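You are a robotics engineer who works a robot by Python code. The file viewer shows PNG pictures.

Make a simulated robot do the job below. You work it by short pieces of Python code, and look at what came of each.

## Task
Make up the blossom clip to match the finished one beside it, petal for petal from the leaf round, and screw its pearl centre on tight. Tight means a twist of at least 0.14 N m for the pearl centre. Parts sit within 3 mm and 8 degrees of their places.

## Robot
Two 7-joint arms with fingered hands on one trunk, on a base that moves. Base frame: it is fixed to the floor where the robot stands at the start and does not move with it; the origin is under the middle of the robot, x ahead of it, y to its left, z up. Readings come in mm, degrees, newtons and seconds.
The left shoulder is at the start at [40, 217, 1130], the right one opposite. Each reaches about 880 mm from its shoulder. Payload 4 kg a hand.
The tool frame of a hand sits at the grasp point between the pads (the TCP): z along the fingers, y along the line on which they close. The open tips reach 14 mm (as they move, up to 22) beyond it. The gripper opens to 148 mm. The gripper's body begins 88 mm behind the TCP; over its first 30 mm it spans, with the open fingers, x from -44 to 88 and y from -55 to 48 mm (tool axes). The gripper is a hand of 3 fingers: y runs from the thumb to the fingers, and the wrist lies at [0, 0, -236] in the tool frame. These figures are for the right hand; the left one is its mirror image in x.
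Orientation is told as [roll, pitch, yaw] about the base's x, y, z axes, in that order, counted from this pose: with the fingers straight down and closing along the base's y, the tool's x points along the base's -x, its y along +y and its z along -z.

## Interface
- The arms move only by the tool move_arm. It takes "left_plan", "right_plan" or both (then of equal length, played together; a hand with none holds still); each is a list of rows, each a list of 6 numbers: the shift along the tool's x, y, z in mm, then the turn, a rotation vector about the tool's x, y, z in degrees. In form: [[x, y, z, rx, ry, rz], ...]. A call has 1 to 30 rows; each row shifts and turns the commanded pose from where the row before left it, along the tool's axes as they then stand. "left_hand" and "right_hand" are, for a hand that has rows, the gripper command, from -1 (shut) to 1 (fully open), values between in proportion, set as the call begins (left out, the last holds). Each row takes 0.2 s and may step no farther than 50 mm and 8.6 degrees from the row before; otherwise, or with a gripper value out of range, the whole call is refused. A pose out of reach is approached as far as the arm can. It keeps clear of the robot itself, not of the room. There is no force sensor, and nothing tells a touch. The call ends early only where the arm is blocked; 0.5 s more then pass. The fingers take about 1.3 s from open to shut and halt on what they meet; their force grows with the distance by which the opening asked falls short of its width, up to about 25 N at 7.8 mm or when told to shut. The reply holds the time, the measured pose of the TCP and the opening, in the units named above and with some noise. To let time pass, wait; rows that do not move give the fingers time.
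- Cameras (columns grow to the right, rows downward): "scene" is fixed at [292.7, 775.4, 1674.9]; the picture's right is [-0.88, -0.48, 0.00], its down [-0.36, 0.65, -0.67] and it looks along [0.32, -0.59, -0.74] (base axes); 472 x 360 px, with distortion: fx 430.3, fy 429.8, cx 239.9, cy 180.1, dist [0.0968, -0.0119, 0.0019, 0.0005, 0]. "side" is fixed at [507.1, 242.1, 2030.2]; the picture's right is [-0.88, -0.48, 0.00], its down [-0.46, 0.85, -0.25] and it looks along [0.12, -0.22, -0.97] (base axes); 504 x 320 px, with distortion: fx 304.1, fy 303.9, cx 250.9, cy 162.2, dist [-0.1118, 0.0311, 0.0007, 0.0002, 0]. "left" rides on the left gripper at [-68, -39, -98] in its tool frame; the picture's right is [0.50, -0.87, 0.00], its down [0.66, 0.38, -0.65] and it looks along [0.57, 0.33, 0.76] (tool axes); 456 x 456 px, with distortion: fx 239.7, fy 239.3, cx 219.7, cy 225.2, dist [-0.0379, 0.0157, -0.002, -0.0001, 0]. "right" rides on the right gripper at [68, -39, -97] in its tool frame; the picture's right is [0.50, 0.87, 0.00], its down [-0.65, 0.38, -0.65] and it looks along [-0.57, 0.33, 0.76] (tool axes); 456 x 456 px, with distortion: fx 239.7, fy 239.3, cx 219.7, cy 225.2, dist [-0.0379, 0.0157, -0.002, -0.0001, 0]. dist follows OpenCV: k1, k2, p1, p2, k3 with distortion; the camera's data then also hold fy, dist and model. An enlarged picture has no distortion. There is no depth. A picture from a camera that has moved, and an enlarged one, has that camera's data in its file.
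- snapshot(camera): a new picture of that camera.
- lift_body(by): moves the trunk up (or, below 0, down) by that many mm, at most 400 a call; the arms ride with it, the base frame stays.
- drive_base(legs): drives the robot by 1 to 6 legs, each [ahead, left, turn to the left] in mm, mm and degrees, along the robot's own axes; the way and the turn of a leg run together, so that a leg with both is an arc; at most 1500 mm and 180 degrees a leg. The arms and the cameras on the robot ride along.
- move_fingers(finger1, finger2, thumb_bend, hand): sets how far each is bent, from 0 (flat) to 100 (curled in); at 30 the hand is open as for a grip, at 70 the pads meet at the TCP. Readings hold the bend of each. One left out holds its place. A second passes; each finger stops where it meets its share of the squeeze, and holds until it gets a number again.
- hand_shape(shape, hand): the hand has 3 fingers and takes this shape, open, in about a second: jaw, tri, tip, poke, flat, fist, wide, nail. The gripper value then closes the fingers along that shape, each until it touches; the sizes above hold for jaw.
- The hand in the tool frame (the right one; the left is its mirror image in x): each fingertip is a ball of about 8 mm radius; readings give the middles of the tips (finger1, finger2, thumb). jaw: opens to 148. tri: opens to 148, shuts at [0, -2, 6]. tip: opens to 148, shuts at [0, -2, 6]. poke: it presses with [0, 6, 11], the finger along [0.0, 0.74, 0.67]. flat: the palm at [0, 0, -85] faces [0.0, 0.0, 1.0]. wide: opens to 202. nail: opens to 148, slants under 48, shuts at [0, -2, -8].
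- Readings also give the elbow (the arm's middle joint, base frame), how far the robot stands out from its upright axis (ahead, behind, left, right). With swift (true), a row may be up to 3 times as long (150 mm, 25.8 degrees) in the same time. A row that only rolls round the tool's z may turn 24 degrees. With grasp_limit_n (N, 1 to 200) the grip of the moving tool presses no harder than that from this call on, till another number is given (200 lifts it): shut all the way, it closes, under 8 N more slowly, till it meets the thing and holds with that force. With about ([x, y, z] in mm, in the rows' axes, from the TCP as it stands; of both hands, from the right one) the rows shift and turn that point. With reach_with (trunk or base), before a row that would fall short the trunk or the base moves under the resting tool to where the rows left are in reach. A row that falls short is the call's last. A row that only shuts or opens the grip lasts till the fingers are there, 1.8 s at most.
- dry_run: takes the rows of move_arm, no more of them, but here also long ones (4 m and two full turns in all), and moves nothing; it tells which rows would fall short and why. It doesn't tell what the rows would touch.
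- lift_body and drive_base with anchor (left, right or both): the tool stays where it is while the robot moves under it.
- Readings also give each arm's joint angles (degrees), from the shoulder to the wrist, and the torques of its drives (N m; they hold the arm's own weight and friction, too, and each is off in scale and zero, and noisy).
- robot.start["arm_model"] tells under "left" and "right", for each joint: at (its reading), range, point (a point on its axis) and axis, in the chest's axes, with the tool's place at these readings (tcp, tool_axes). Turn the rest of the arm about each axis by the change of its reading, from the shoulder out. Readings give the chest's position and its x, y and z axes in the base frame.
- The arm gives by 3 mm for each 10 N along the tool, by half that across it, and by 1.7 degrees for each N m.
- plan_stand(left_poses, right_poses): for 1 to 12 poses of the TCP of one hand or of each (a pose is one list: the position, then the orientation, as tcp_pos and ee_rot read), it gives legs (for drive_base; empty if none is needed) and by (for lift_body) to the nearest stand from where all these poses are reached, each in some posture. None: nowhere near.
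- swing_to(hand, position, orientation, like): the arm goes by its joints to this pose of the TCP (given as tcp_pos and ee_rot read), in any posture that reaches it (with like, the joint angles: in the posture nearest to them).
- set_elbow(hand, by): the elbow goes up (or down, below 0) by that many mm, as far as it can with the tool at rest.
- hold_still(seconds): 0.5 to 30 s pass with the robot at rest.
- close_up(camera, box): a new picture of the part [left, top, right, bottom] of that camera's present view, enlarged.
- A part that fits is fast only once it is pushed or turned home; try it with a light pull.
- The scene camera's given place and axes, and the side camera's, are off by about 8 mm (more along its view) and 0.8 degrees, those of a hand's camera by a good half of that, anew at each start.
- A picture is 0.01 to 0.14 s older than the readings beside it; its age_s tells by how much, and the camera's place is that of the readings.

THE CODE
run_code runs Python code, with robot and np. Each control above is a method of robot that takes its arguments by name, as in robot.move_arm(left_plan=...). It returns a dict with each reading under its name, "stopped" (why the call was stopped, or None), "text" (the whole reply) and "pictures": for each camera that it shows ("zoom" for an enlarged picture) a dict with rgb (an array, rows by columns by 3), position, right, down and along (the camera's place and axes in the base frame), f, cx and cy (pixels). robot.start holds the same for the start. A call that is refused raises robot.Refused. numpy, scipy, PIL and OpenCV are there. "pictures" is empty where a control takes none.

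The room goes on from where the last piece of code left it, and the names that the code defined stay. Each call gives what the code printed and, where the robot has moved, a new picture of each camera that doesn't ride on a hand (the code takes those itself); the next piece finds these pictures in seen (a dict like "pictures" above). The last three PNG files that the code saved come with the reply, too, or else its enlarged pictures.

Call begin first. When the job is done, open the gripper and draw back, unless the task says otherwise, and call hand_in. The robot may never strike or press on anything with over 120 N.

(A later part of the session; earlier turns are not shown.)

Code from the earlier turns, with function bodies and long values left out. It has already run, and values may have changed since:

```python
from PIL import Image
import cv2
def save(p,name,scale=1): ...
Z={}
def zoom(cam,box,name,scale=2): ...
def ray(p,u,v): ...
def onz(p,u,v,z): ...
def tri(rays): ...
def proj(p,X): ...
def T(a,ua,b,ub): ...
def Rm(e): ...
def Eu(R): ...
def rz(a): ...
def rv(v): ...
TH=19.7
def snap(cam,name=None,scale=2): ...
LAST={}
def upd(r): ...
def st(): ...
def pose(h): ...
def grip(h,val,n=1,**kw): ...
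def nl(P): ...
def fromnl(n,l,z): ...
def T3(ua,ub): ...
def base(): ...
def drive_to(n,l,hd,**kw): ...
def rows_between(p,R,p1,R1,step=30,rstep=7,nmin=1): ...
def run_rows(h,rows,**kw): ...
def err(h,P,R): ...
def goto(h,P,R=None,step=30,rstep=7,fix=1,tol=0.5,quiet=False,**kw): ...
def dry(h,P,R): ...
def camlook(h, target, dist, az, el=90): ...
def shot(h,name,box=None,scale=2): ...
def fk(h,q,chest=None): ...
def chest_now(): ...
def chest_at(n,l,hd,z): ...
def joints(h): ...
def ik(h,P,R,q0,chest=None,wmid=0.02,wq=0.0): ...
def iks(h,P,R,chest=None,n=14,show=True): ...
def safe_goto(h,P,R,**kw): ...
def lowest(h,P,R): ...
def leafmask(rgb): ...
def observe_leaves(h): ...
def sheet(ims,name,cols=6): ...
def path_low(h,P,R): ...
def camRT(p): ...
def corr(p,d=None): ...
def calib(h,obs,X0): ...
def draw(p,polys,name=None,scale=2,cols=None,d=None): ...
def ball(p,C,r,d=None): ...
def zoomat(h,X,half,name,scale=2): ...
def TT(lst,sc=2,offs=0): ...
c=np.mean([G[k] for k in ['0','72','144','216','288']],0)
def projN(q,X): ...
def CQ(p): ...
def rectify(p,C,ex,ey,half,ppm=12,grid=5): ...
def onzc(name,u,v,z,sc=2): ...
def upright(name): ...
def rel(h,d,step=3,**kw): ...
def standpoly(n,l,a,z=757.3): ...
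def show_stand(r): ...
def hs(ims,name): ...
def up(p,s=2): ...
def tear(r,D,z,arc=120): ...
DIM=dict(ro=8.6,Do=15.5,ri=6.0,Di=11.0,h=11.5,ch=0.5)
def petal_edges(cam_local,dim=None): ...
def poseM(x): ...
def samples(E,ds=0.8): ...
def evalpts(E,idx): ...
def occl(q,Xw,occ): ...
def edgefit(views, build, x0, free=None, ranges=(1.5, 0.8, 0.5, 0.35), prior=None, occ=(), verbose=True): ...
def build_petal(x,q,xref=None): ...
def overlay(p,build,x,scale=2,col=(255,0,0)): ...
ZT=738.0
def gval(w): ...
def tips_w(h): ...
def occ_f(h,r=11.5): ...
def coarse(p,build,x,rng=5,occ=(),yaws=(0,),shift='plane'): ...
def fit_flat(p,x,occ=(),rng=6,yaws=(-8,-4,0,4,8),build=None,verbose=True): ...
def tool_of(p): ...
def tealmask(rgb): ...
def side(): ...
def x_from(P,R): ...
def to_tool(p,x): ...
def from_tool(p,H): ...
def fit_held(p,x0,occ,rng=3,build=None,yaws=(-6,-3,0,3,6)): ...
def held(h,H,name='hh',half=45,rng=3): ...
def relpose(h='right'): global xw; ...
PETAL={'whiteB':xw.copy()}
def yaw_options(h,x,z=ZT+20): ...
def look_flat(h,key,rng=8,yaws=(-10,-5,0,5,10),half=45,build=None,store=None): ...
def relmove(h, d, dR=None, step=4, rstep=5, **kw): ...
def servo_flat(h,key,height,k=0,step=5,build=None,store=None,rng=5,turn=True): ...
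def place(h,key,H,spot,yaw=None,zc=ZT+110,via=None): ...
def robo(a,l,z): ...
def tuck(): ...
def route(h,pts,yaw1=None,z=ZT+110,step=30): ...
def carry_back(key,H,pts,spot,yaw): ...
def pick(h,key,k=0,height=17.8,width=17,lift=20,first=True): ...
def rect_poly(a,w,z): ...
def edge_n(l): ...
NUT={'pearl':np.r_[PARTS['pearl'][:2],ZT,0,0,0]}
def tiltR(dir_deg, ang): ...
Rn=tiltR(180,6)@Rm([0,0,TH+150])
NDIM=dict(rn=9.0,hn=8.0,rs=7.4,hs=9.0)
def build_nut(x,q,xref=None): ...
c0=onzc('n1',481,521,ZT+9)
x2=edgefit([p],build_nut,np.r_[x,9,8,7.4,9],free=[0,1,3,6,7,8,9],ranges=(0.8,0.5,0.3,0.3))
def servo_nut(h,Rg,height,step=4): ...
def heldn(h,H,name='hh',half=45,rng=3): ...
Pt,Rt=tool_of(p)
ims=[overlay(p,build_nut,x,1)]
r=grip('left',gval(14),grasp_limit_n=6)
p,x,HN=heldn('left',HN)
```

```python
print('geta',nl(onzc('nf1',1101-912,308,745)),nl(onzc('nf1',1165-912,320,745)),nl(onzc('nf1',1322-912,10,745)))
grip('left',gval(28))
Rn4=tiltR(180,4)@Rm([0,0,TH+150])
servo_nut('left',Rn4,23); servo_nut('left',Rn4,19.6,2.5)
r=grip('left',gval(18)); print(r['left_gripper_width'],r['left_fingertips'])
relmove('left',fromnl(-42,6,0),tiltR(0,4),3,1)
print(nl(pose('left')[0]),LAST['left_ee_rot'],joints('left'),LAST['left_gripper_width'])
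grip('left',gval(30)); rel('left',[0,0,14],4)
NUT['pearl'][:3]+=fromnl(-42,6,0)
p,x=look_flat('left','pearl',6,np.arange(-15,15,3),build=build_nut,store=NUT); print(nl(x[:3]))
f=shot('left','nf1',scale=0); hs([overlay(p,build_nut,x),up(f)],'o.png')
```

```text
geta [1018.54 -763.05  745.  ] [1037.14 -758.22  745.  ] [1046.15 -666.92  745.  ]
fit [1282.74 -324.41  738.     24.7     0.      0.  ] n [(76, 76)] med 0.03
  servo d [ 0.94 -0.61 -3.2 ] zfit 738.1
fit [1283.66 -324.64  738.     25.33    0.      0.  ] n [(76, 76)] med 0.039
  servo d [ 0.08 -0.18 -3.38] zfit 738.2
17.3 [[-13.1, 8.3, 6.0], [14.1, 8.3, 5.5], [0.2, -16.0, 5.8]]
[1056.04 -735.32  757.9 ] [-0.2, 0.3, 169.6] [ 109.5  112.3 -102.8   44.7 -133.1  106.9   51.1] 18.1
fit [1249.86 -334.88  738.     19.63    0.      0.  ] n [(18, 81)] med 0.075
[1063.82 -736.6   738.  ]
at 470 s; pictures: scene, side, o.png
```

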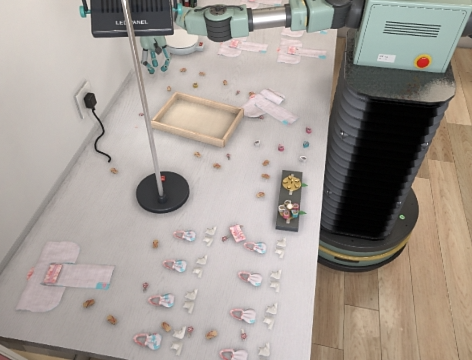

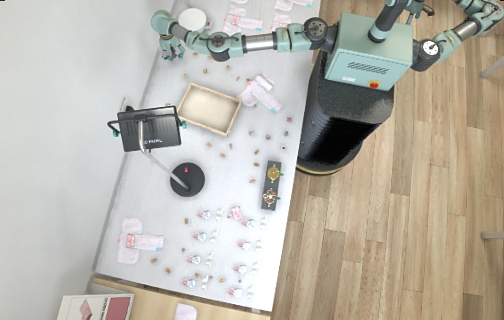

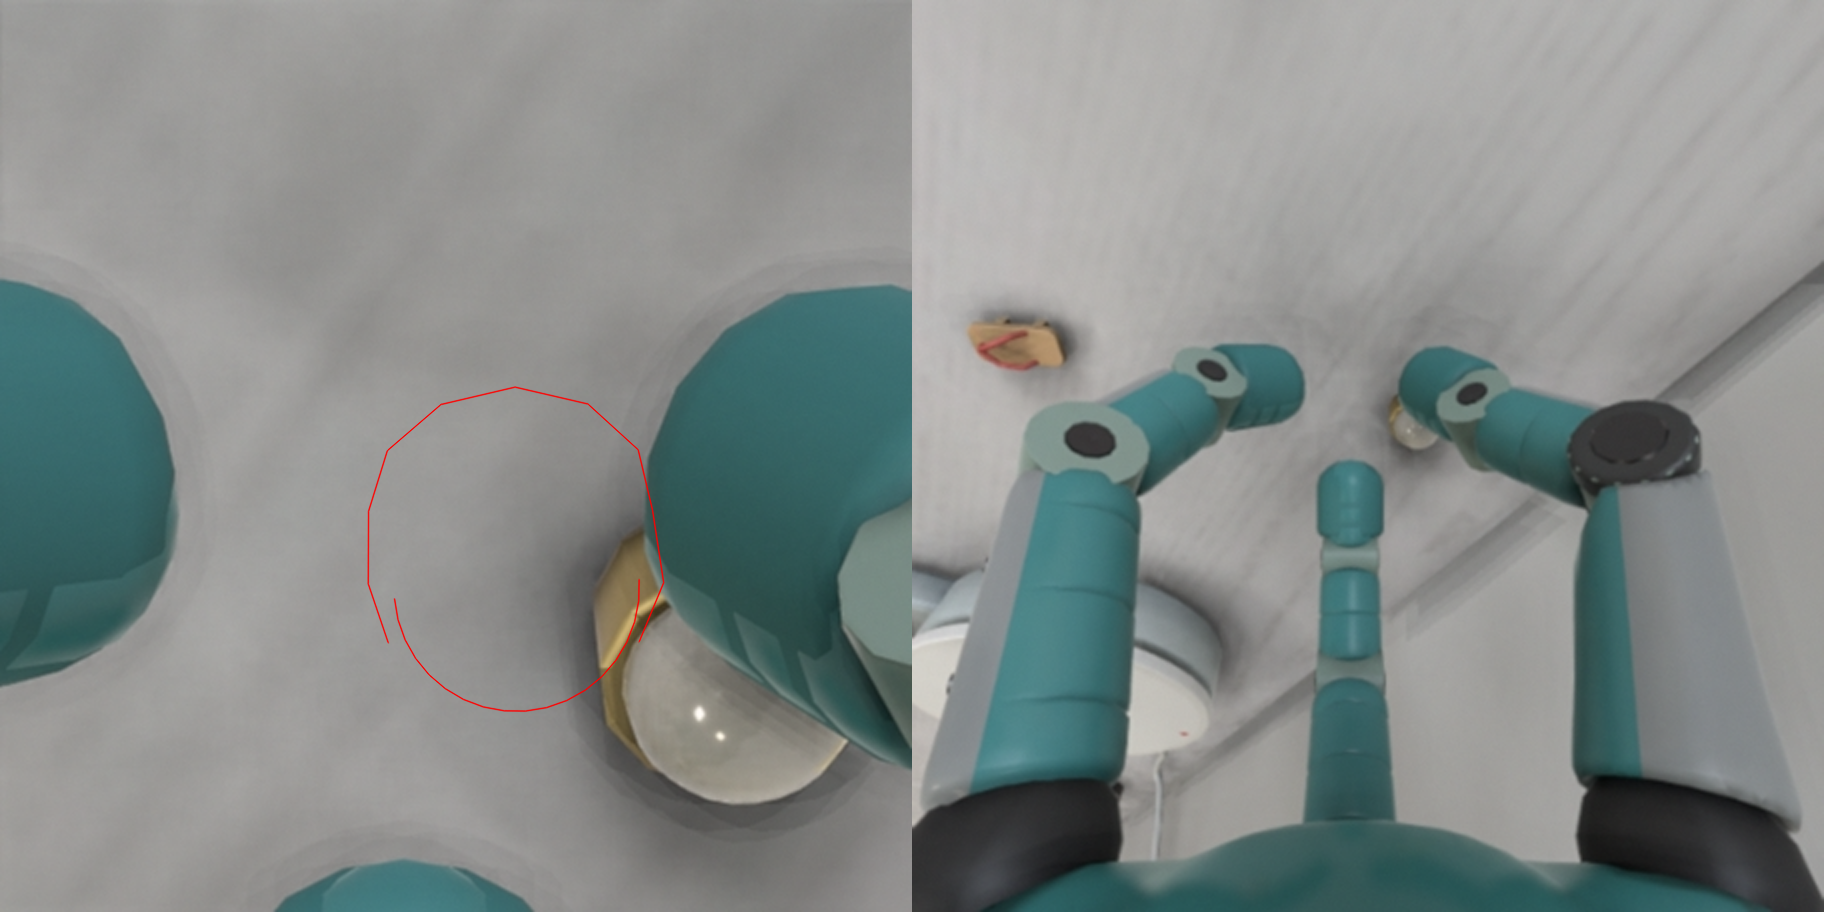

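```python
c0=onzc('lk',745,690,ZT+8.7); NUT['pearl'][:2]=c0[:2]; print('nut',nl(c0),'geta',nl(onzc('nf1',1018-912,340,745)))
rel('left',[0,0,25],8)
safe_goto('left',fromnl(1030,-736,860),Rm([0,0,TH+150]))
upd(robot.lift_body(by=-45)); print(LAST['chest position'],nl(pose('left')[0]))
upd(robot.hand_shape(shape='nail',hand='left')); r=grip('left',gval(30)); print(r['left_gripper_width'],r['left_fingertips'],r['left_bend'])
Rn=tiltR(180,2.5)@Rm([0,0,TH+150])
print(dry('left',NUT['pearl'][:3]+[0,0,4],Rn))
safe_goto('left',NUT['pearl'][:3]+[0,0,40],Rn,step=12)
p,x=look_flat('left','pearl',6,np.arange(-15,15,3),build=build_nut,store=NUT); print(nl(x[:3]),joints('left'))
f=shot('left','nf1',scale=0); hs([overlay(p,build_nut,x),up(f)],'o.png')
zoomat('scene',pose('left')[0]+[0,0,0],30,'sz')
```

```text
nut [1080.57 -736.13  746.7 ] geta [ 965.39 -767.6   745.  ]
left at nl [1028.77 -735.54  861.1 ] err [ 1.32 -0.01 -1.1 ] 0.3
[442.2, -573.8, 1005.4] [1027.68 -734.73  816.1 ]
30.5 [[-19.2, 10.4, -8.1], [18.5, 11.0, -7.3], [-0.5, -23.7, -7.4]] [68.0, 68.0, 55.0]
every row is in reach
left fingertips at the last pose, as now bent (base frame): [[1247.0, -336.0, 748.0], [1284.0, -343.0, 750.0], [1272.0, -305.0, 750.0]]
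left at nl [1080.96 -736.6   778.7 ] err [-0.53  0.31 -0.7 ] 0.28
fit [1264.5  -329.93  738.     12.73    0.      0.  ] n [(80, 81)] med 0.019
[1079.27 -736.88  738.  ] [  95.8  106.5  -86.1   34.4 -136.1  111.7   43.2]
at 480 s; pictures: scene, side, o.png, sz.png
```

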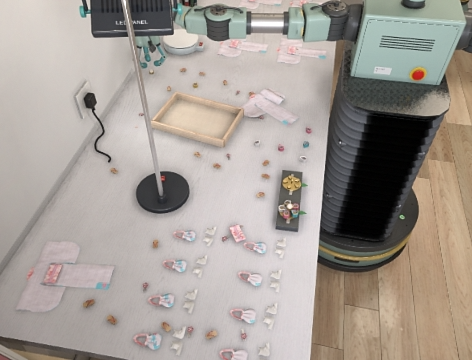

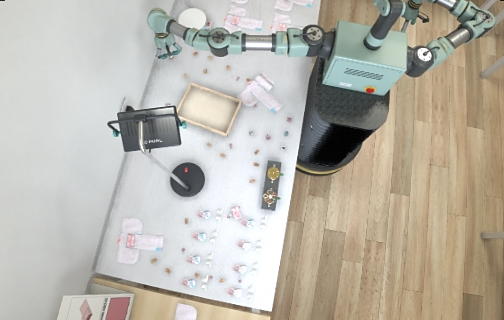

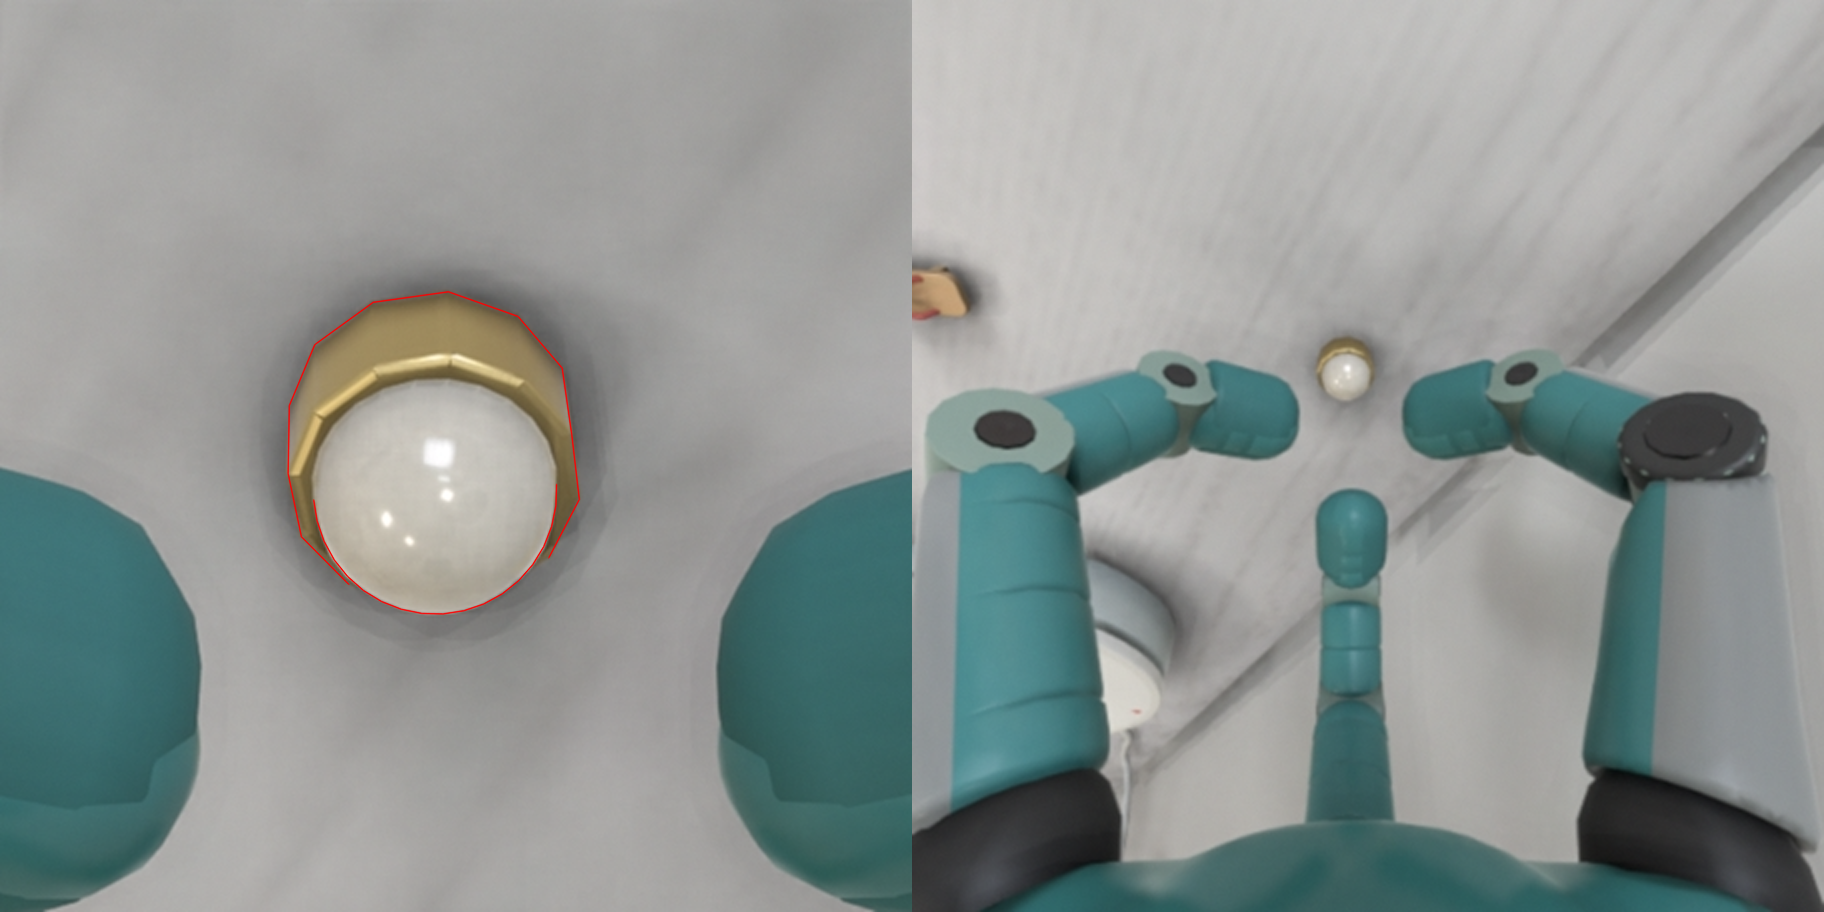

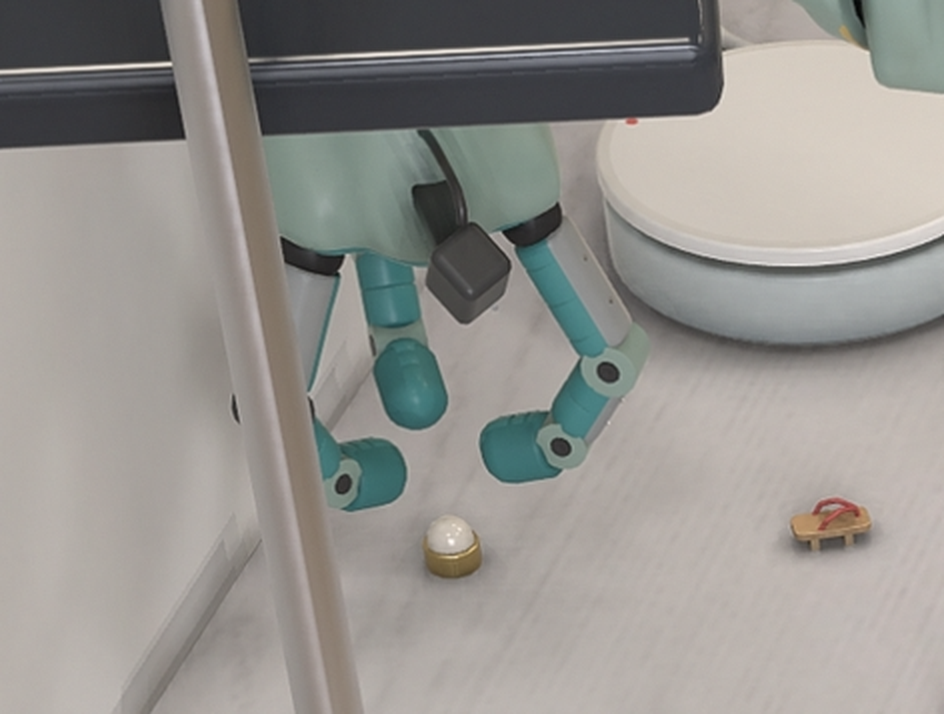

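```python
Rn=tiltR(180,1)@Rm([0,0,TH+150])
servo_nut('left',Rn,20,6); servo_nut('left',Rn,9,4); servo_nut('left',Rn,3.5,2)
p,x=look_flat('left','pearl',3,(0,),build=build_nut,store=NUT); Pt,Rt=tool_of(p); print('before closing',nl(Pt-x[:3]),joints('left'),LAST['left_fingertips']); ims=[overlay(p,build_nut,x,1)]
HN=to_tool(p,x)
r=grip('left',-1,grasp_limit_n=5); print(r['left_gripper_width'],r['left_fingertips'])
BX=[200,200,240,240]
p=zoomat('left',NUT['pearl'][:3]+[0,0,8],45,'hh',0); ims.append(up(p,1))
rel('left',[0,0,12],4); print(LAST['left_gripper_width'],LAST['left_fingertips'])
p=zoomat('left',NUT['pearl'][:3]+[0,0,20],45,'hh',0); ims.append(up(p,1)); hs(ims,'o.png')
zoomat('scene',pose('left')[0]+[0,0,-20],30,'sz')
```

```text
fit [1264.49 -329.93  738.     12.69    0.      0.  ] n [(80, 81)] med 0.016
  servo d [ -1.29  -1.32 -20.4 ] zfit 738.1
fit [1265.99 -329.33  738.     16.85    0.      0.  ] n [(76, 76)] med 0.031
  servo d [  1.15  -0.46 -10.54] zfit 738.0
fit [1263.86 -330.05  738.     16.23    0.      0.  ] n [(76, 76)] med 0.029
  servo d [-0.31  0.18 -5.67] zfit 738.2
fit [1265.73 -329.62  738.     13.13    0.      0.  ] n [(76, 76)] med 0.02
before closing [ 0.23 -1.91  2.74] [ 104.6  104.5  -99.3   29.2 -130.3  106.9   42.6] [[-20.2, 11.8, -8.1], [20.1, 10.0, -7.5], [0.1, -22.9, -8.1]]
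13.7 [[-13.2, 7.3, -8.9], [10.9, 7.0, -8.4], [0.1, -13.8, -8.5]]
13.2 [[-13.6, 7.3, -7.9], [10.9, 7.0, -8.4], [0.1, -13.8, -8.5]]
at 486 s; pictures: scene, side, o.png, sz.png
```

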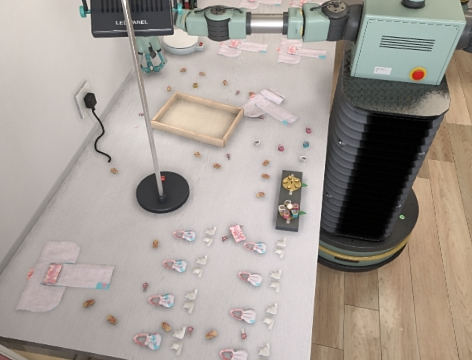

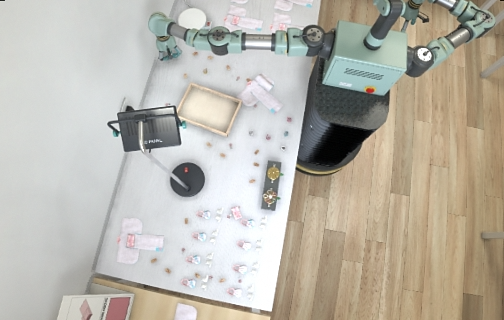

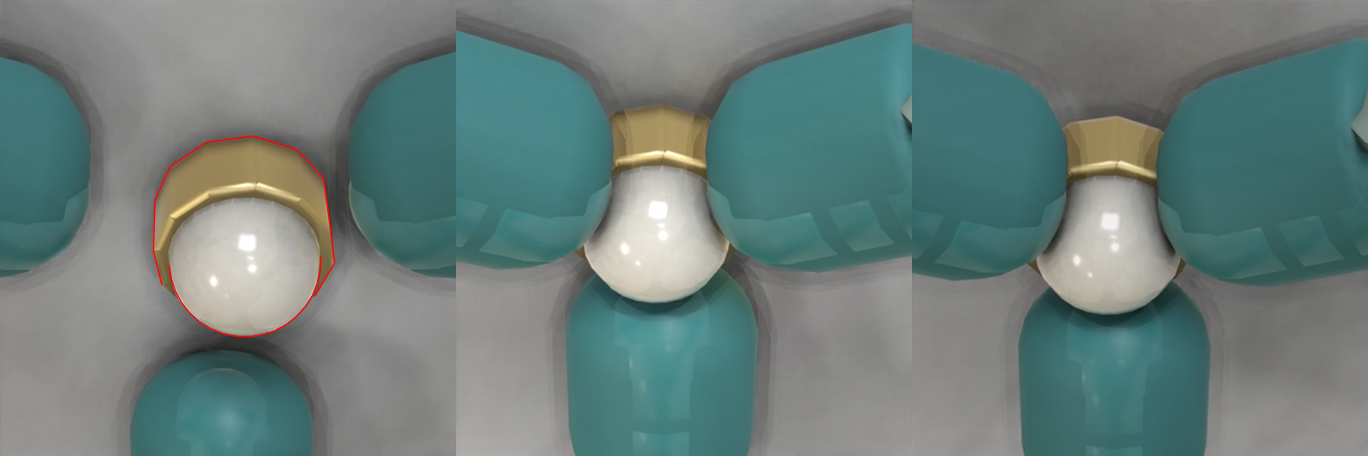

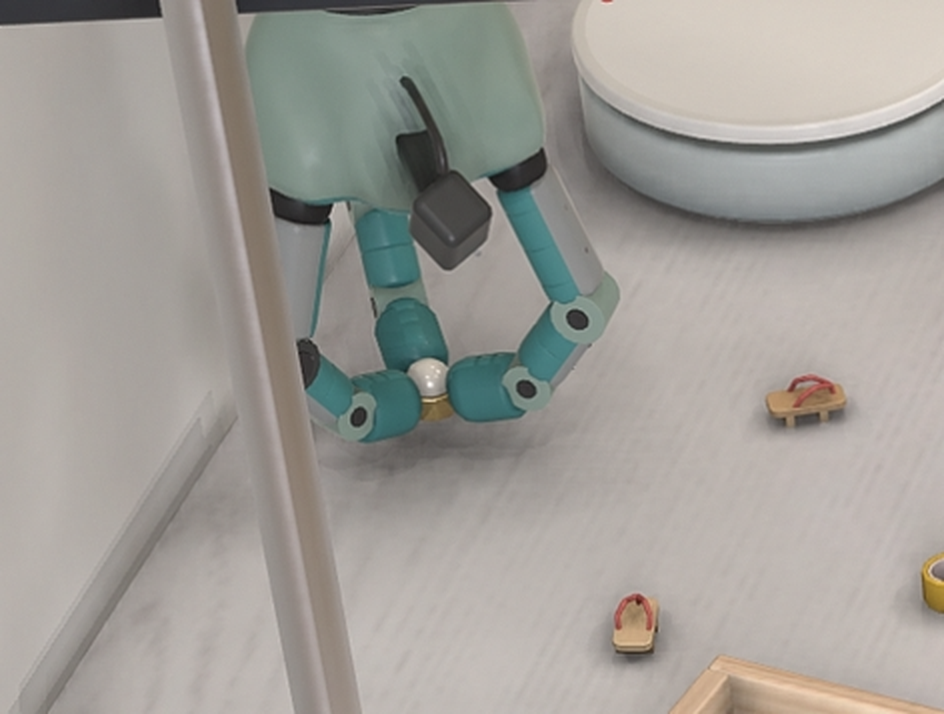

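```python
rel('left',fromnl(-10,0,30),6)
route('left',[(950,-745),(850,-790),(760,-860)],TH+100,z=815,step=18)
print(LAST['left_gripper_width'])
upd(robot.drive_base(legs=[[0,-55,0]]))
upd(robot.drive_base(legs=[[-320,0,0]]))
b=base(); print(nl(np.r_[b[:2],0]),b[2]-TH,nl(pose('left')[0]),LAST['left_gripper_width'])
P,R=pose('left'); p=zoomat('left',P+R@[0,0,-6.],45,'hh',0); f=shot('left','nf1',scale=0); hs([up(p,1),up(f,1)],'o.png')
```

```text
(950, -745) elbow [ 753. -549. 1006.] [  91.2  126.6  -80.7   85.9 -134.6  124.7   50.7]
left at nl [ 851.78 -789.01  817.2 ] err [-1.34 -1.53 -2.2 ] 0.61
(850, -790) elbow [ 746. -538.  993.] [  92.8  129.1  -79.5  111.2 -133.6  128.5   54.6]
left at nl [ 757.86 -862.35  814.2 ] err [1.22 2.93 0.8 ] 0.37
(760, -860) elbow [ 771. -588.  988.] [  95.7  120.1  -81.1  127.2 -129.6  128.2   63.6]
12.3
[ 176.68 -355.57    0.  ] -91.60000000000001 [ 715.5  -532.14  814.6 ] 12.5
at 498 s; pictures: scene, side, o.png
```

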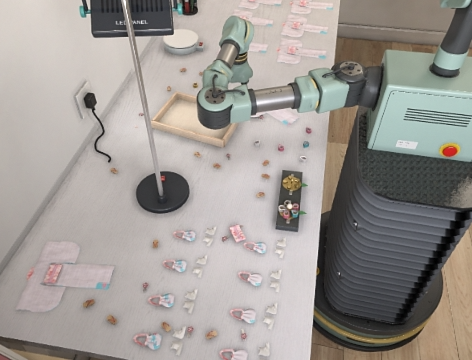

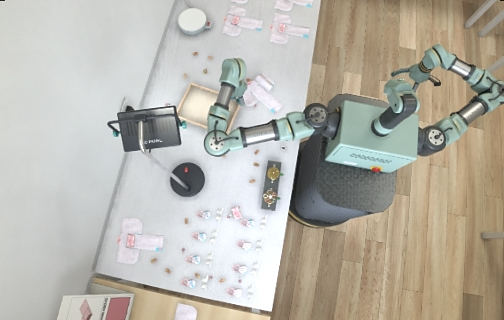

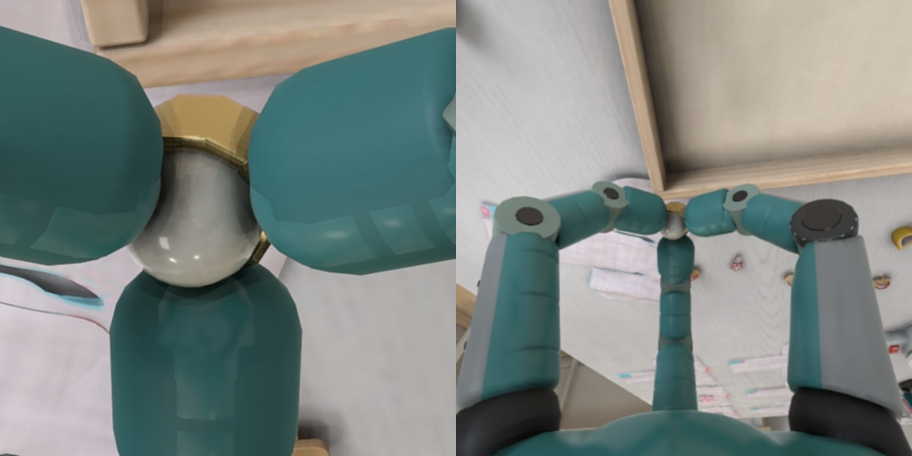

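```python
p,R=pose('left'); P1=fromnl(600,-650,795); P2=fromnl(490,-710,775); P3=fromnl(490,-710,748)
rows=rows_between(p,R,P1,R,24)+rows_between(P1,R,P2,R,24)+rows_between(P2,R,P3,R,8)
t=robot.dry_run(left_plan=rows)['text']; print(t)
if 'fall short' not in t:
    run_rows('left',rows); print(nl(pose('left')[0]),LAST['left_gripper_width'])
    P,R=pose('left'); p=zoomat('left',P+R@[0,0,-6.],45,'hh',0); f=shot('left','nf1',scale=0); hs([up(p,1),up(f,1)],'o.png')
```

```text
every row is in reach
left fingertips at the last pose, as now bent (base frame): [[687.0, -494.0, 757.0], [698.0, -516.0, 757.0], [711.0, -495.0, 757.0]]
[ 488.04 -707.    749.8 ] 12.4
at 502 s; pictures: scene, side, o.png
```

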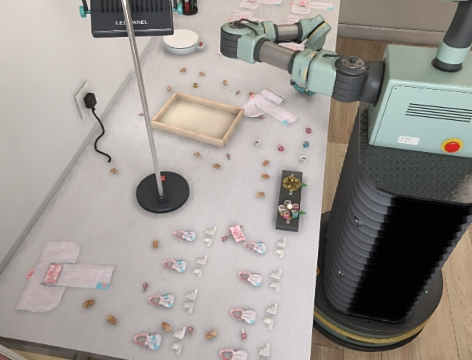

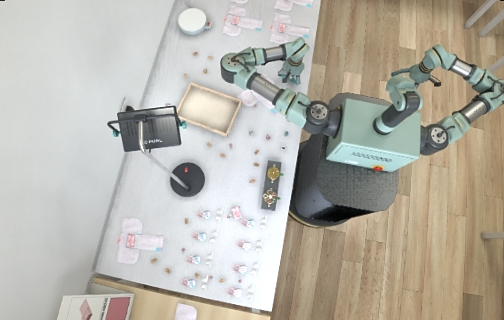

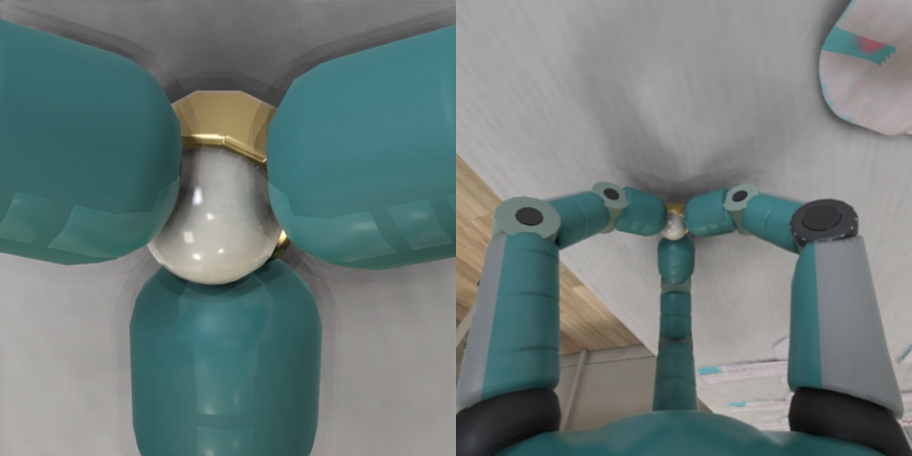

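```python
rel('left',[0,0,-6],2); print(nl(pose('left')[0]))
grip('left',gval(32)); rel('left',[0,0,18],5)
P,R=pose('left'); NUT['pearl']=np.r_[P[:2],ZT,0,0,0]
p,x=look_flat('left','pearl',7,np.arange(-15,15,3),build=build_nut,store=NUT); print(nl(x[:3]))
Image.fromarray(overlay(p,build_nut,x,1)).save('o.png')
```

```text
[ 488.14 -708.2   745.3 ]
fit [ 697.68 -504.03  738.     -3.3     0.      0.  ] n [(76, 76)] med 0.067
[ 486.94 -709.72  738.  ]
at 505 s; pictures: scene, side, o.png
```

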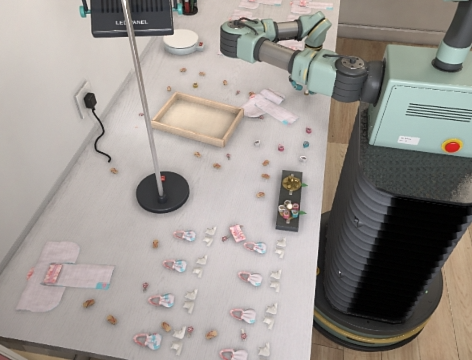

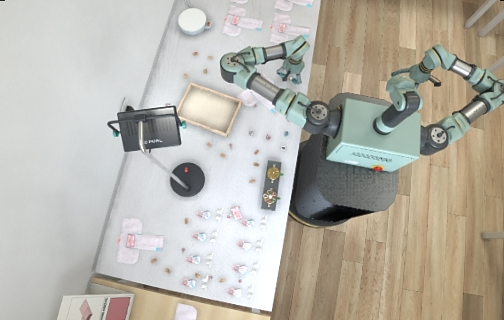

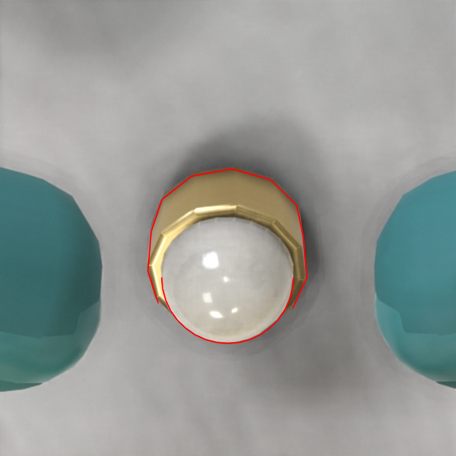

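```python
rel('left',[0,0,90],20)
upd(robot.lift_body(by=1130-LAST['chest position'][2]))
upd(robot.hand_shape(shape='tri',hand='left'))
upd(robot.drive_base(legs=[[0,-105,0]]))
tuck()
drive_to(70,-225,-2)
print(joints('left'),joints('right'),LAST['chest position'])
CL=fromnl(509,-234,760)
for phi in [144,72,0,288,216]:
    Rg=tiltR(phi,14)@Rm([0,0,TH+phi-30]); P=CL+rz(TH+phi)@[24,0,22]
    q0=np.array([82,18,-105,105,-125,90,(143-(phi-30))]); q,e,m=ik('right',P,Rg,q0); print(phi,np.round(q),round(e,1),round(m))
for k,x in PETAL.items(): print(k,nl(x[:3]),(x[3]-TH)%360)
```

```text
left at nl [ 222.46 -773.56  918.7 ] err [ 2.95 -0.63  1.3 ] 0.32
right at nl [-175.25 -741.31  918.4 ] err [ 1.29 -0.16  1.6 ] 0.36
[526.0, 276.0, 499.0, 554.0] [ 490.29 -693.89 1200.3 ] [-427.59 -619.31 1142.6 ]
base [  74.42 -228.24    0.  ] -3.6999999999999993
[ 105.6   40.3 -104.3  121.1 -111.4   96.4  -10.4] [  93.3   52.8  -87.4  125.7 -123.1  113.8   95.2] [148.8, -188.2, 1124.6]
144 [  92.   -0. -114.  104. -131.   92.   53.] 0.0 23
72 [  88.   -5. -109.   80. -119.  103.   96.] 0.0 18
0 [  80.    6.  -95.   76. -119.  105.  153.] 0.0 19
288 [  84.   20. -103.   98. -111.   76. -116.] 0.0 43
216 [  88.   16. -110.  116. -137.   78.  -16.] 0.0 27
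whiteB [ 628.93 -403.1   738.  ] 63.19278475243766
pinkA [ 548.61 -393.63  738.  ] 122.14226798703633
pinkB [ 468.6  -495.45  738.  ] 129.47725786651557
teal [ 473.1  -425.69  738.  ] 247.90213662251386
whiteA [ 475.38 -354.88  738.  ] 164.4171564935332
at 524 s; pictures: scene, side
```

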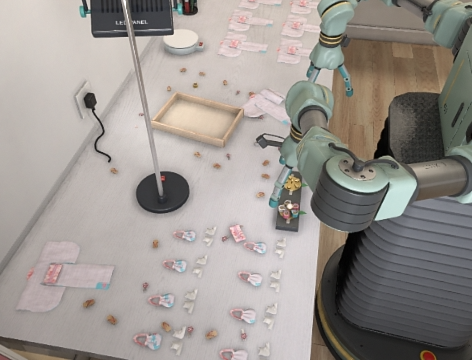

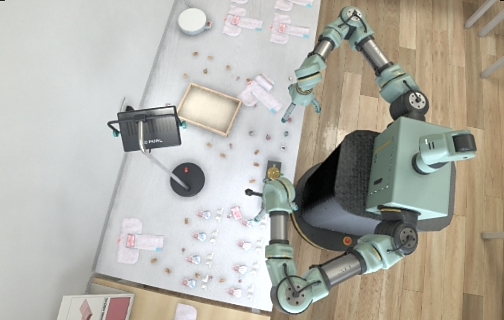

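```python
CD=dict(Rd=27.1,c=20.6,rp=5.3,Dp=9.7,hp=5.6,rsc=2.0,hsc=17.3)
def prism_planes(P,R,poly,z0,z1):
    n=len(poly); N=[];Dd=[]
    for i in range(n):
        a,b=poly[i],poly[(i+1)%n]; nr=np.array([b[1]-a[1],a[0]-b[0],0.]); nr/=np.linalg.norm(nr); N.append(nr); Dd.append(nr[:2]@a[:2])
    N+= [np.array([0,0,1.]),np.array([0,0,-1.])]; Dd+=[z1,-z0]
    N=np.array(N)@R.T; return ('prism',N,np.array(Dd)+N@P)
def occl(q,Xw,occ):
    o=q['position']; ok=np.ones(len(Xw),bool); d=Xw-o; L=np.linalg.norm(d,axis=1); d=d/L[:,None]
    for it in occ:
        if isinstance(it[0],str):
            _,N,Dd=it[:3]; m=it[3] if len(it)>3 else 0
            den=d@N.T; num=(Dd+m-N@o)[None]; 
            with np.errstate(divide='ignore',invalid='ignore'): t=num/den
            t0=np.where(den<0,t,-1e9).max(1); t1=np.where(den>0,t,1e9).min(1)
            ok&=~((t0<t1)&(t0<L-0.1)&(t1>0))
        else:
            C,r=it; t=np.clip(d@(C-o),0,L); ok&=np.linalg.norm(o+d*t[:,None]-C,axis=1)>r
    return ok
PHI=[0,72,144,216,288]; PLACED={}
def sil_edges(B,T,cl):
    n=len(B); E=[]; fac=[np.array([B[(i+1)%n][1]-B[i][1],B[i][0]-B[(i+1)%n][0],0])@(cl-B[i])>0 for i in range(n)]
    for i in range(n):
        j=(i+1)%n
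        E.append((B[i],B[j],'b') if fac[i] else (T[i],T[j],'t'))
        if fac[i]!=fac[i-1]: E.append((B[i],T[i],'v'))
    return E
LEAFP=None
def clip_local(cl,d,placed):
    E=[]; a=np.radians(np.arange(0,361,6)); ring=np.c_[np.cos(a),np.sin(a),np.zeros(len(a))]*d['Rd']
    for i in range(60):
        near=ring[i]@(cl-ring[i])>0; dz=np.array([0,0,-0.2 if not near else -d.get('td',1.0)])
        if abs(i*6+3-180)>10: E.append((ring[i]+dz,ring[i+1]+dz,'disc'))
    for phi in PHI:
        Rz=rz(phi)
        if phi in placed:
            Pp,Rp=placed[phi]; E+=[(Pp+Rp@a_,Pp+Rp@b_,'pet%d'%phi) for a_,b_,t in petal_edges(Rp.T@(cl-Pp))]
        else:
            c=np.array([d['c'],0,0]); E+=[(Rz@(a_+c),Rz@(b_+c),'peg%d'%phi) for a_,b_,t in sil_edges(tear(d['rp'],d['Dp'],0),tear(d['rp'],d['Dp'],d['hp']-0.3),Rz.T@cl-c) if t!='b']
    return E
CKEYS=['Rd','c','rp','Dp','hp','td']; CD['td']=1.0
def build_clip(x,q,xref=None):
    P,R=poseM(x[:6]); Pr,Rr=poseM((x if xref is None else xref)[:6])
    d=CD if len(x)==6 else dict(CD,**dict(zip(CKEYS,x[6:])))
    return [(P+R@a,P+R@b,t) for a,b,t in clip_local(Rr.T@(q['position']-Pr),d,PLACED)]
def occ_clip(x):
    P,R=poseM(x[:6]); out=[(P+R@[0,0,z],2.3) for z in np.arange(1,17,1.5)]
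    for phi in PHI:
        if phi in PLACED:
            Pp,Rp=PLACED[phi]; out.append(prism_planes(P+R@Pp,R@Rp,tear(DIM['ro'],DIM['Do'],0),0,DIM['h'])+(-0.6,))
        else: out.append(prism_planes(P+R@rz(phi)@[CD['c'],0,0],R@rz(phi),tear(CD['rp'],CD['Dp'],0),0,CD['hp'])+(-0.5,))
    return out
def overlay(p,build,x,scale=2,col=(255,0,0),occ=(),im=None):
    q=CQ(p); E=build(x,q)
    if im is None: im=up(p,scale)
    for a,b,t in E:
        if len(occ) and not occl(q,np.array([(a+b)/2]),occ)[0]: continue
        uv=(projN(q,np.array([a,b]))+.5)*scale-.5; cv2.polylines(im,[np.round(uv*16).astype(np.int32)],False,col,1,cv2.LINE_AA,4)
    return im
x0=np.r_[c[:2],759.3,TH+8.6,0,0]; ims=[]
for n in['gc0','gc1','gc2']:
    p=Z[n]; oc=occ_clip(x0); x=coarse(p,build_clip,x0,3,oc,(-1,0,1)); oc=occ_clip(x)
    x=edgefit([p],build_clip,np.r_[x,[CD[k] for k in CKEYS]],free=[0,1,3,6,7,8,9]+([10,11] if n!='gc1' else []),occ=oc,ranges=(.8,.5,.35,.3))
    ims.append(overlay(p,build_clip,x,1.4,occ=oc))
hs(ims,'o.png')
```

```text
fit [536.95 -58.28 759.3   28.12   0.     0.    27.08  20.74   5.     9.64   5.55   0.43] n [(318, 341)] med 0.045
fit [536.3  -57.97 759.3   28.18   0.     0.    27.2   20.48   5.54   9.35   5.6    1.  ] n [(349, 352)] med 0.031
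fit [537.07 -57.46 759.3   28.49   0.     0.    27.25  21.2    5.14  10.11   5.37   0.88] n [(303, 331)] med 0.031
at 524 s; pictures: o.png
```

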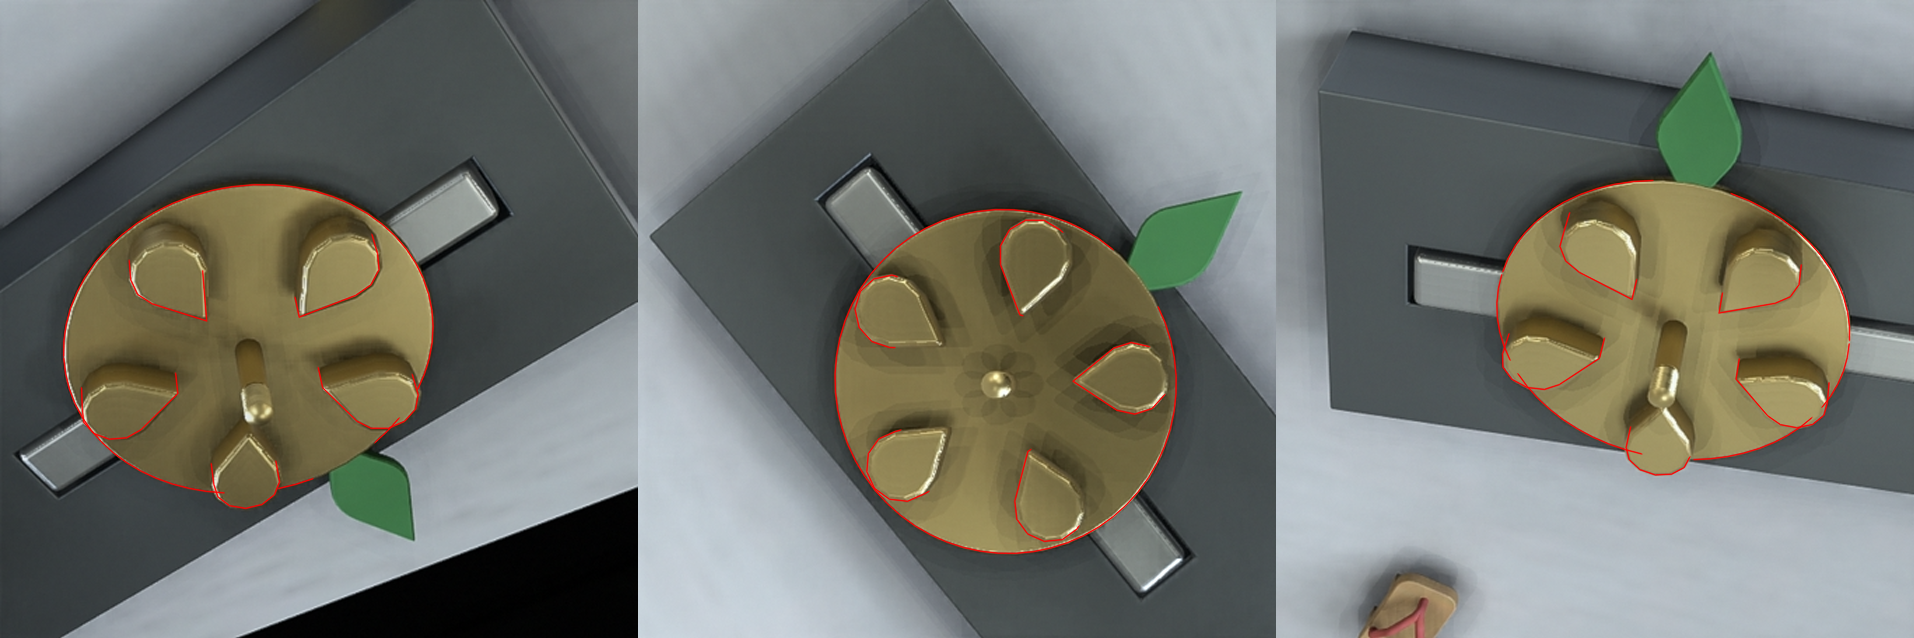

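```python
CD.update(Rd=27.17,c=20.7,rp=5.35,Dp=9.6,hp=5.5,td=0.65)
p=Z['gc1']; xg=edgefit([p],build_clip,np.r_[536.3,-57.97,759.3,28.18,0,0],free=[0,1,3],occ=occ_clip(np.r_[536.3,-57.97,759.3,28.18,0,0]),ranges=(.4,.3))
m,_=leafmask(p['rgb']); cs,_=cv2.findContours(m.astype(np.uint8),cv2.RETR_EXTERNAL,cv2.CHAIN_APPROX_NONE); ap=cv2.approxPolyDP(cs[0],1.2,True)[:,0]
Pg,Rg_=poseM(xg); LV=np.array([Rg_.T@(onz(CQ(p),u,v,758.5)-Pg) for u,v in ap]); print(LV)
_cl0=clip_local
def clip_local(cl,d,placed):
    E=_cl0(cl,d,placed)
    for a,b in zip(LV,np.roll(LV,-1,0)):
        if np.linalg.norm((a+b)[:2]/2)>28.5: E.append((a,b,'leaf'))
    return E
grip('left',1)
P,R=camlook('left',fromnl(495,-222,768),330,266,27); print(nl(P),path_low('left',P,R))
safe_goto('left',fromnl(480,-20,920),R); safe_goto('left',P,R)
XC=np.r_[fromnl(509,-234,759.3),TH,0,0]
def find_clip(h,rng=6,yaws=(-4,-2,0,2,4),half=45,occ=None,free=(0,1,3),name='ck'):
    global XC
    p=zoomat(h,XC[:3]+[0,0,5],half,name,0); oc0=(occ_f(h) if occ is None else occ)
    x=coarse(p,build_clip,np.r_[XC[:2],759.3,XC[3],0,0],rng,oc0+occ_clip(XC),yaws); oc=oc0+occ_clip(x)
    x=edgefit([p],build_clip,x,free=list(free),occ=oc,ranges=(.8,.5,.35,.3)); return p,x,oc
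p,x,oc=find_clip('left',8,half=38); print(nl(x[:3]),x[3]-TH); XC=x
Image.fromarray(overlay(p,build_clip,x,2,occ=oc)).rotate(180).save('o.png')
```

```text
fit [536.34 -57.99 759.3   28.18   0.     0.  ] n [(350, 352)] med 0.085
[[-47.85   0.02  -0.8 ]
 [-36.6   -5.67  -0.8 ]
 [-33.76  -6.    -0.8 ]
 [-29.72  -4.52  -0.8 ]
 [-27.3   -2.57  -0.8 ]
 [-27.16   2.91  -0.8 ]
 [-29.38   4.4   -0.8 ]
 [-32.18   5.52  -0.8 ]
 [-36.27   5.72  -0.8 ]]
[508.57 -37.93 857.34] 828.0035284640795
left at nl [479.74 -18.82 920.9 ] err [ 0.65 -1.02 -0.9 ] 0.21
left at nl [509.15 -37.53 857.6 ] err [-0.41 -0.57 -0.26] 0.34
fit [556.2  -50.18 759.3   19.73   0.     0.  ] n [(338, 391)] med 0.06
[ 506.73 -234.74  759.3 ] 0.032275880864609974
at 530 s; pictures: scene, side, o.png
```

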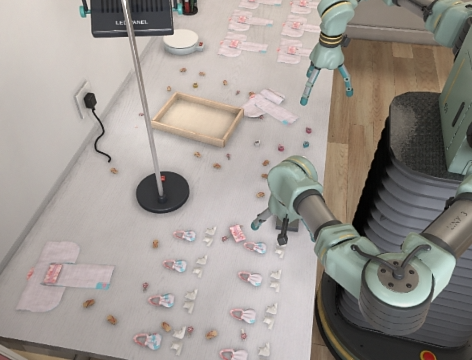

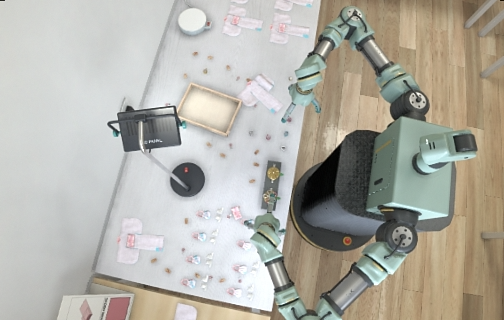

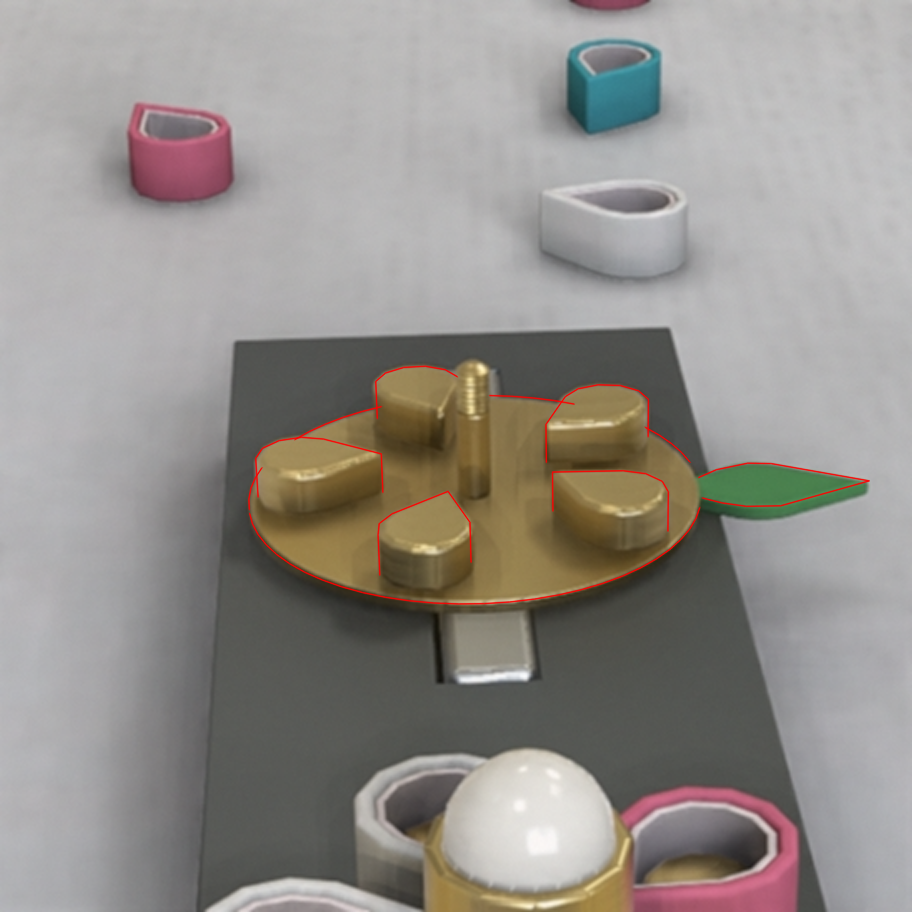

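```python
rel('left',fromnl(2,40,18),15)
upd(robot.hand_shape(shape='tri',hand='right')); grip('right',gval(33))
def yaw_to(h,P,yaw_t,z=None,R_extra=None):
    # unwrapped table-frame yaw, kept within the wrist's range
    j7=joints(h)[6]; cur=LAST[h+'_ee_rot'][2]-TH; dy=(yaw_t-cur+180)%360-180; s=1 if h=='left' else -1
    dy=min([dy-360,dy,dy+360],key=lambda d: abs(j7+s*d) if abs(j7+s*d)>165 else abs(d)/1000)
    p,R=pose(h); n=max(1,int(np.ceil(abs(dy)/90)))
    for i in range(1,n+1):
        Ri=Rm([0,0,TH+cur+dy*i/n])
        if i==n and R_extra is not None: Ri=R_extra@Ri
        if safe_goto(h,p+(P-p)*i/n,Ri,step=25,rstep=8,fix=0,quiet=True) is None: return False
    return True
def approach(key):
    x=PETAL[key]; p,R=pose('right')
    if p[2]<ZT+100: rel('right',[0,0,ZT+100-p[2]],20)
    if not yaw_to('right',np.r_[x[:2],ZT+100],x[3]-TH-30): return False
    safe_goto('right',np.r_[x[:2],ZT+58],Rm([0,0,x[3]-30]),quiet=True,fix=0); look_flat('right',key,8); print(joints('right')); return True
approach('teal')
HR=pick('right','teal',height=18.6,width=17)
```

```text
right at nl [ 461.32 -464.5   893.8 ] err [ 0.07 -2.5  -1.6 ] 0.45
right at nl [ 467.62 -448.69  863.9 ] err [-1.56  2.    1.2 ] 0.32
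right at nl [ 471.55 -424.08  837.7 ] err [ 2.01 -1.    0.3 ] 0.17
right at nl [ 474.19 -427.36  794.7 ] err [-1.59  1.2   1.3 ] 0.14
fit [ 592.17 -242.84  738.    -93.18    0.      0.  ] n [(142, 142)] med 0.027
[  95.7   38.3 -116.6  119.6 -120.9   80.   -72.8]
fit [ 592.16 -242.85  738.    -93.2     0.      0.  ] n [(142, 142)] med 0.026
  servo d [  0.35  -0.72 -21.64] zfit 738.6 turn [-0.05  0.11 -0.89]
fit [ 590.68 -243.64  738.    -93.12    0.      0.  ] n [(142, 142)] med 0.04
  servo d [  0.84  -1.4  -11.88] zfit 738.3 turn [ 0.12 -0.13  0.26]
fit [ 591.73 -243.88  738.    -93.3     0.      0.  ] n [(141, 142)] med 0.052
  servo d [-0.71  0.22 -5.95] zfit 739.6 turn [ 0.15 -0.03  0.21]
fit [ 591.4  -242.96  738.    -93.33    0.      0.  ] n [(142, 142)] med 0.032
  before closing [ 0.38 -0.68 18.7 ]
  width 19.9 [[13.1, 7.0, 3.8], [-12.5, 7.7, 5.1], [0.1, -16.0, 5.4]]
fit [ 592.57 -242.65  739.59  -91.66    2.59   -0.86] n [(97, 142)] med 0.013
  in tool [ 1.2  -0.08 17.01] yaw 148.6 up [-0.01 -0.04 -1.  ]
fit [ 591.06 -244.26  758.76  -92.38    2.21   -1.15] n [(104, 142)] med 0.02
  in tool [ 0.99 -0.02 17.1 ] yaw 149.5 up [ 0.   -0.04 -1.  ]
  width 19.8
at 549 s; pictures: scene, side, o.png
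```

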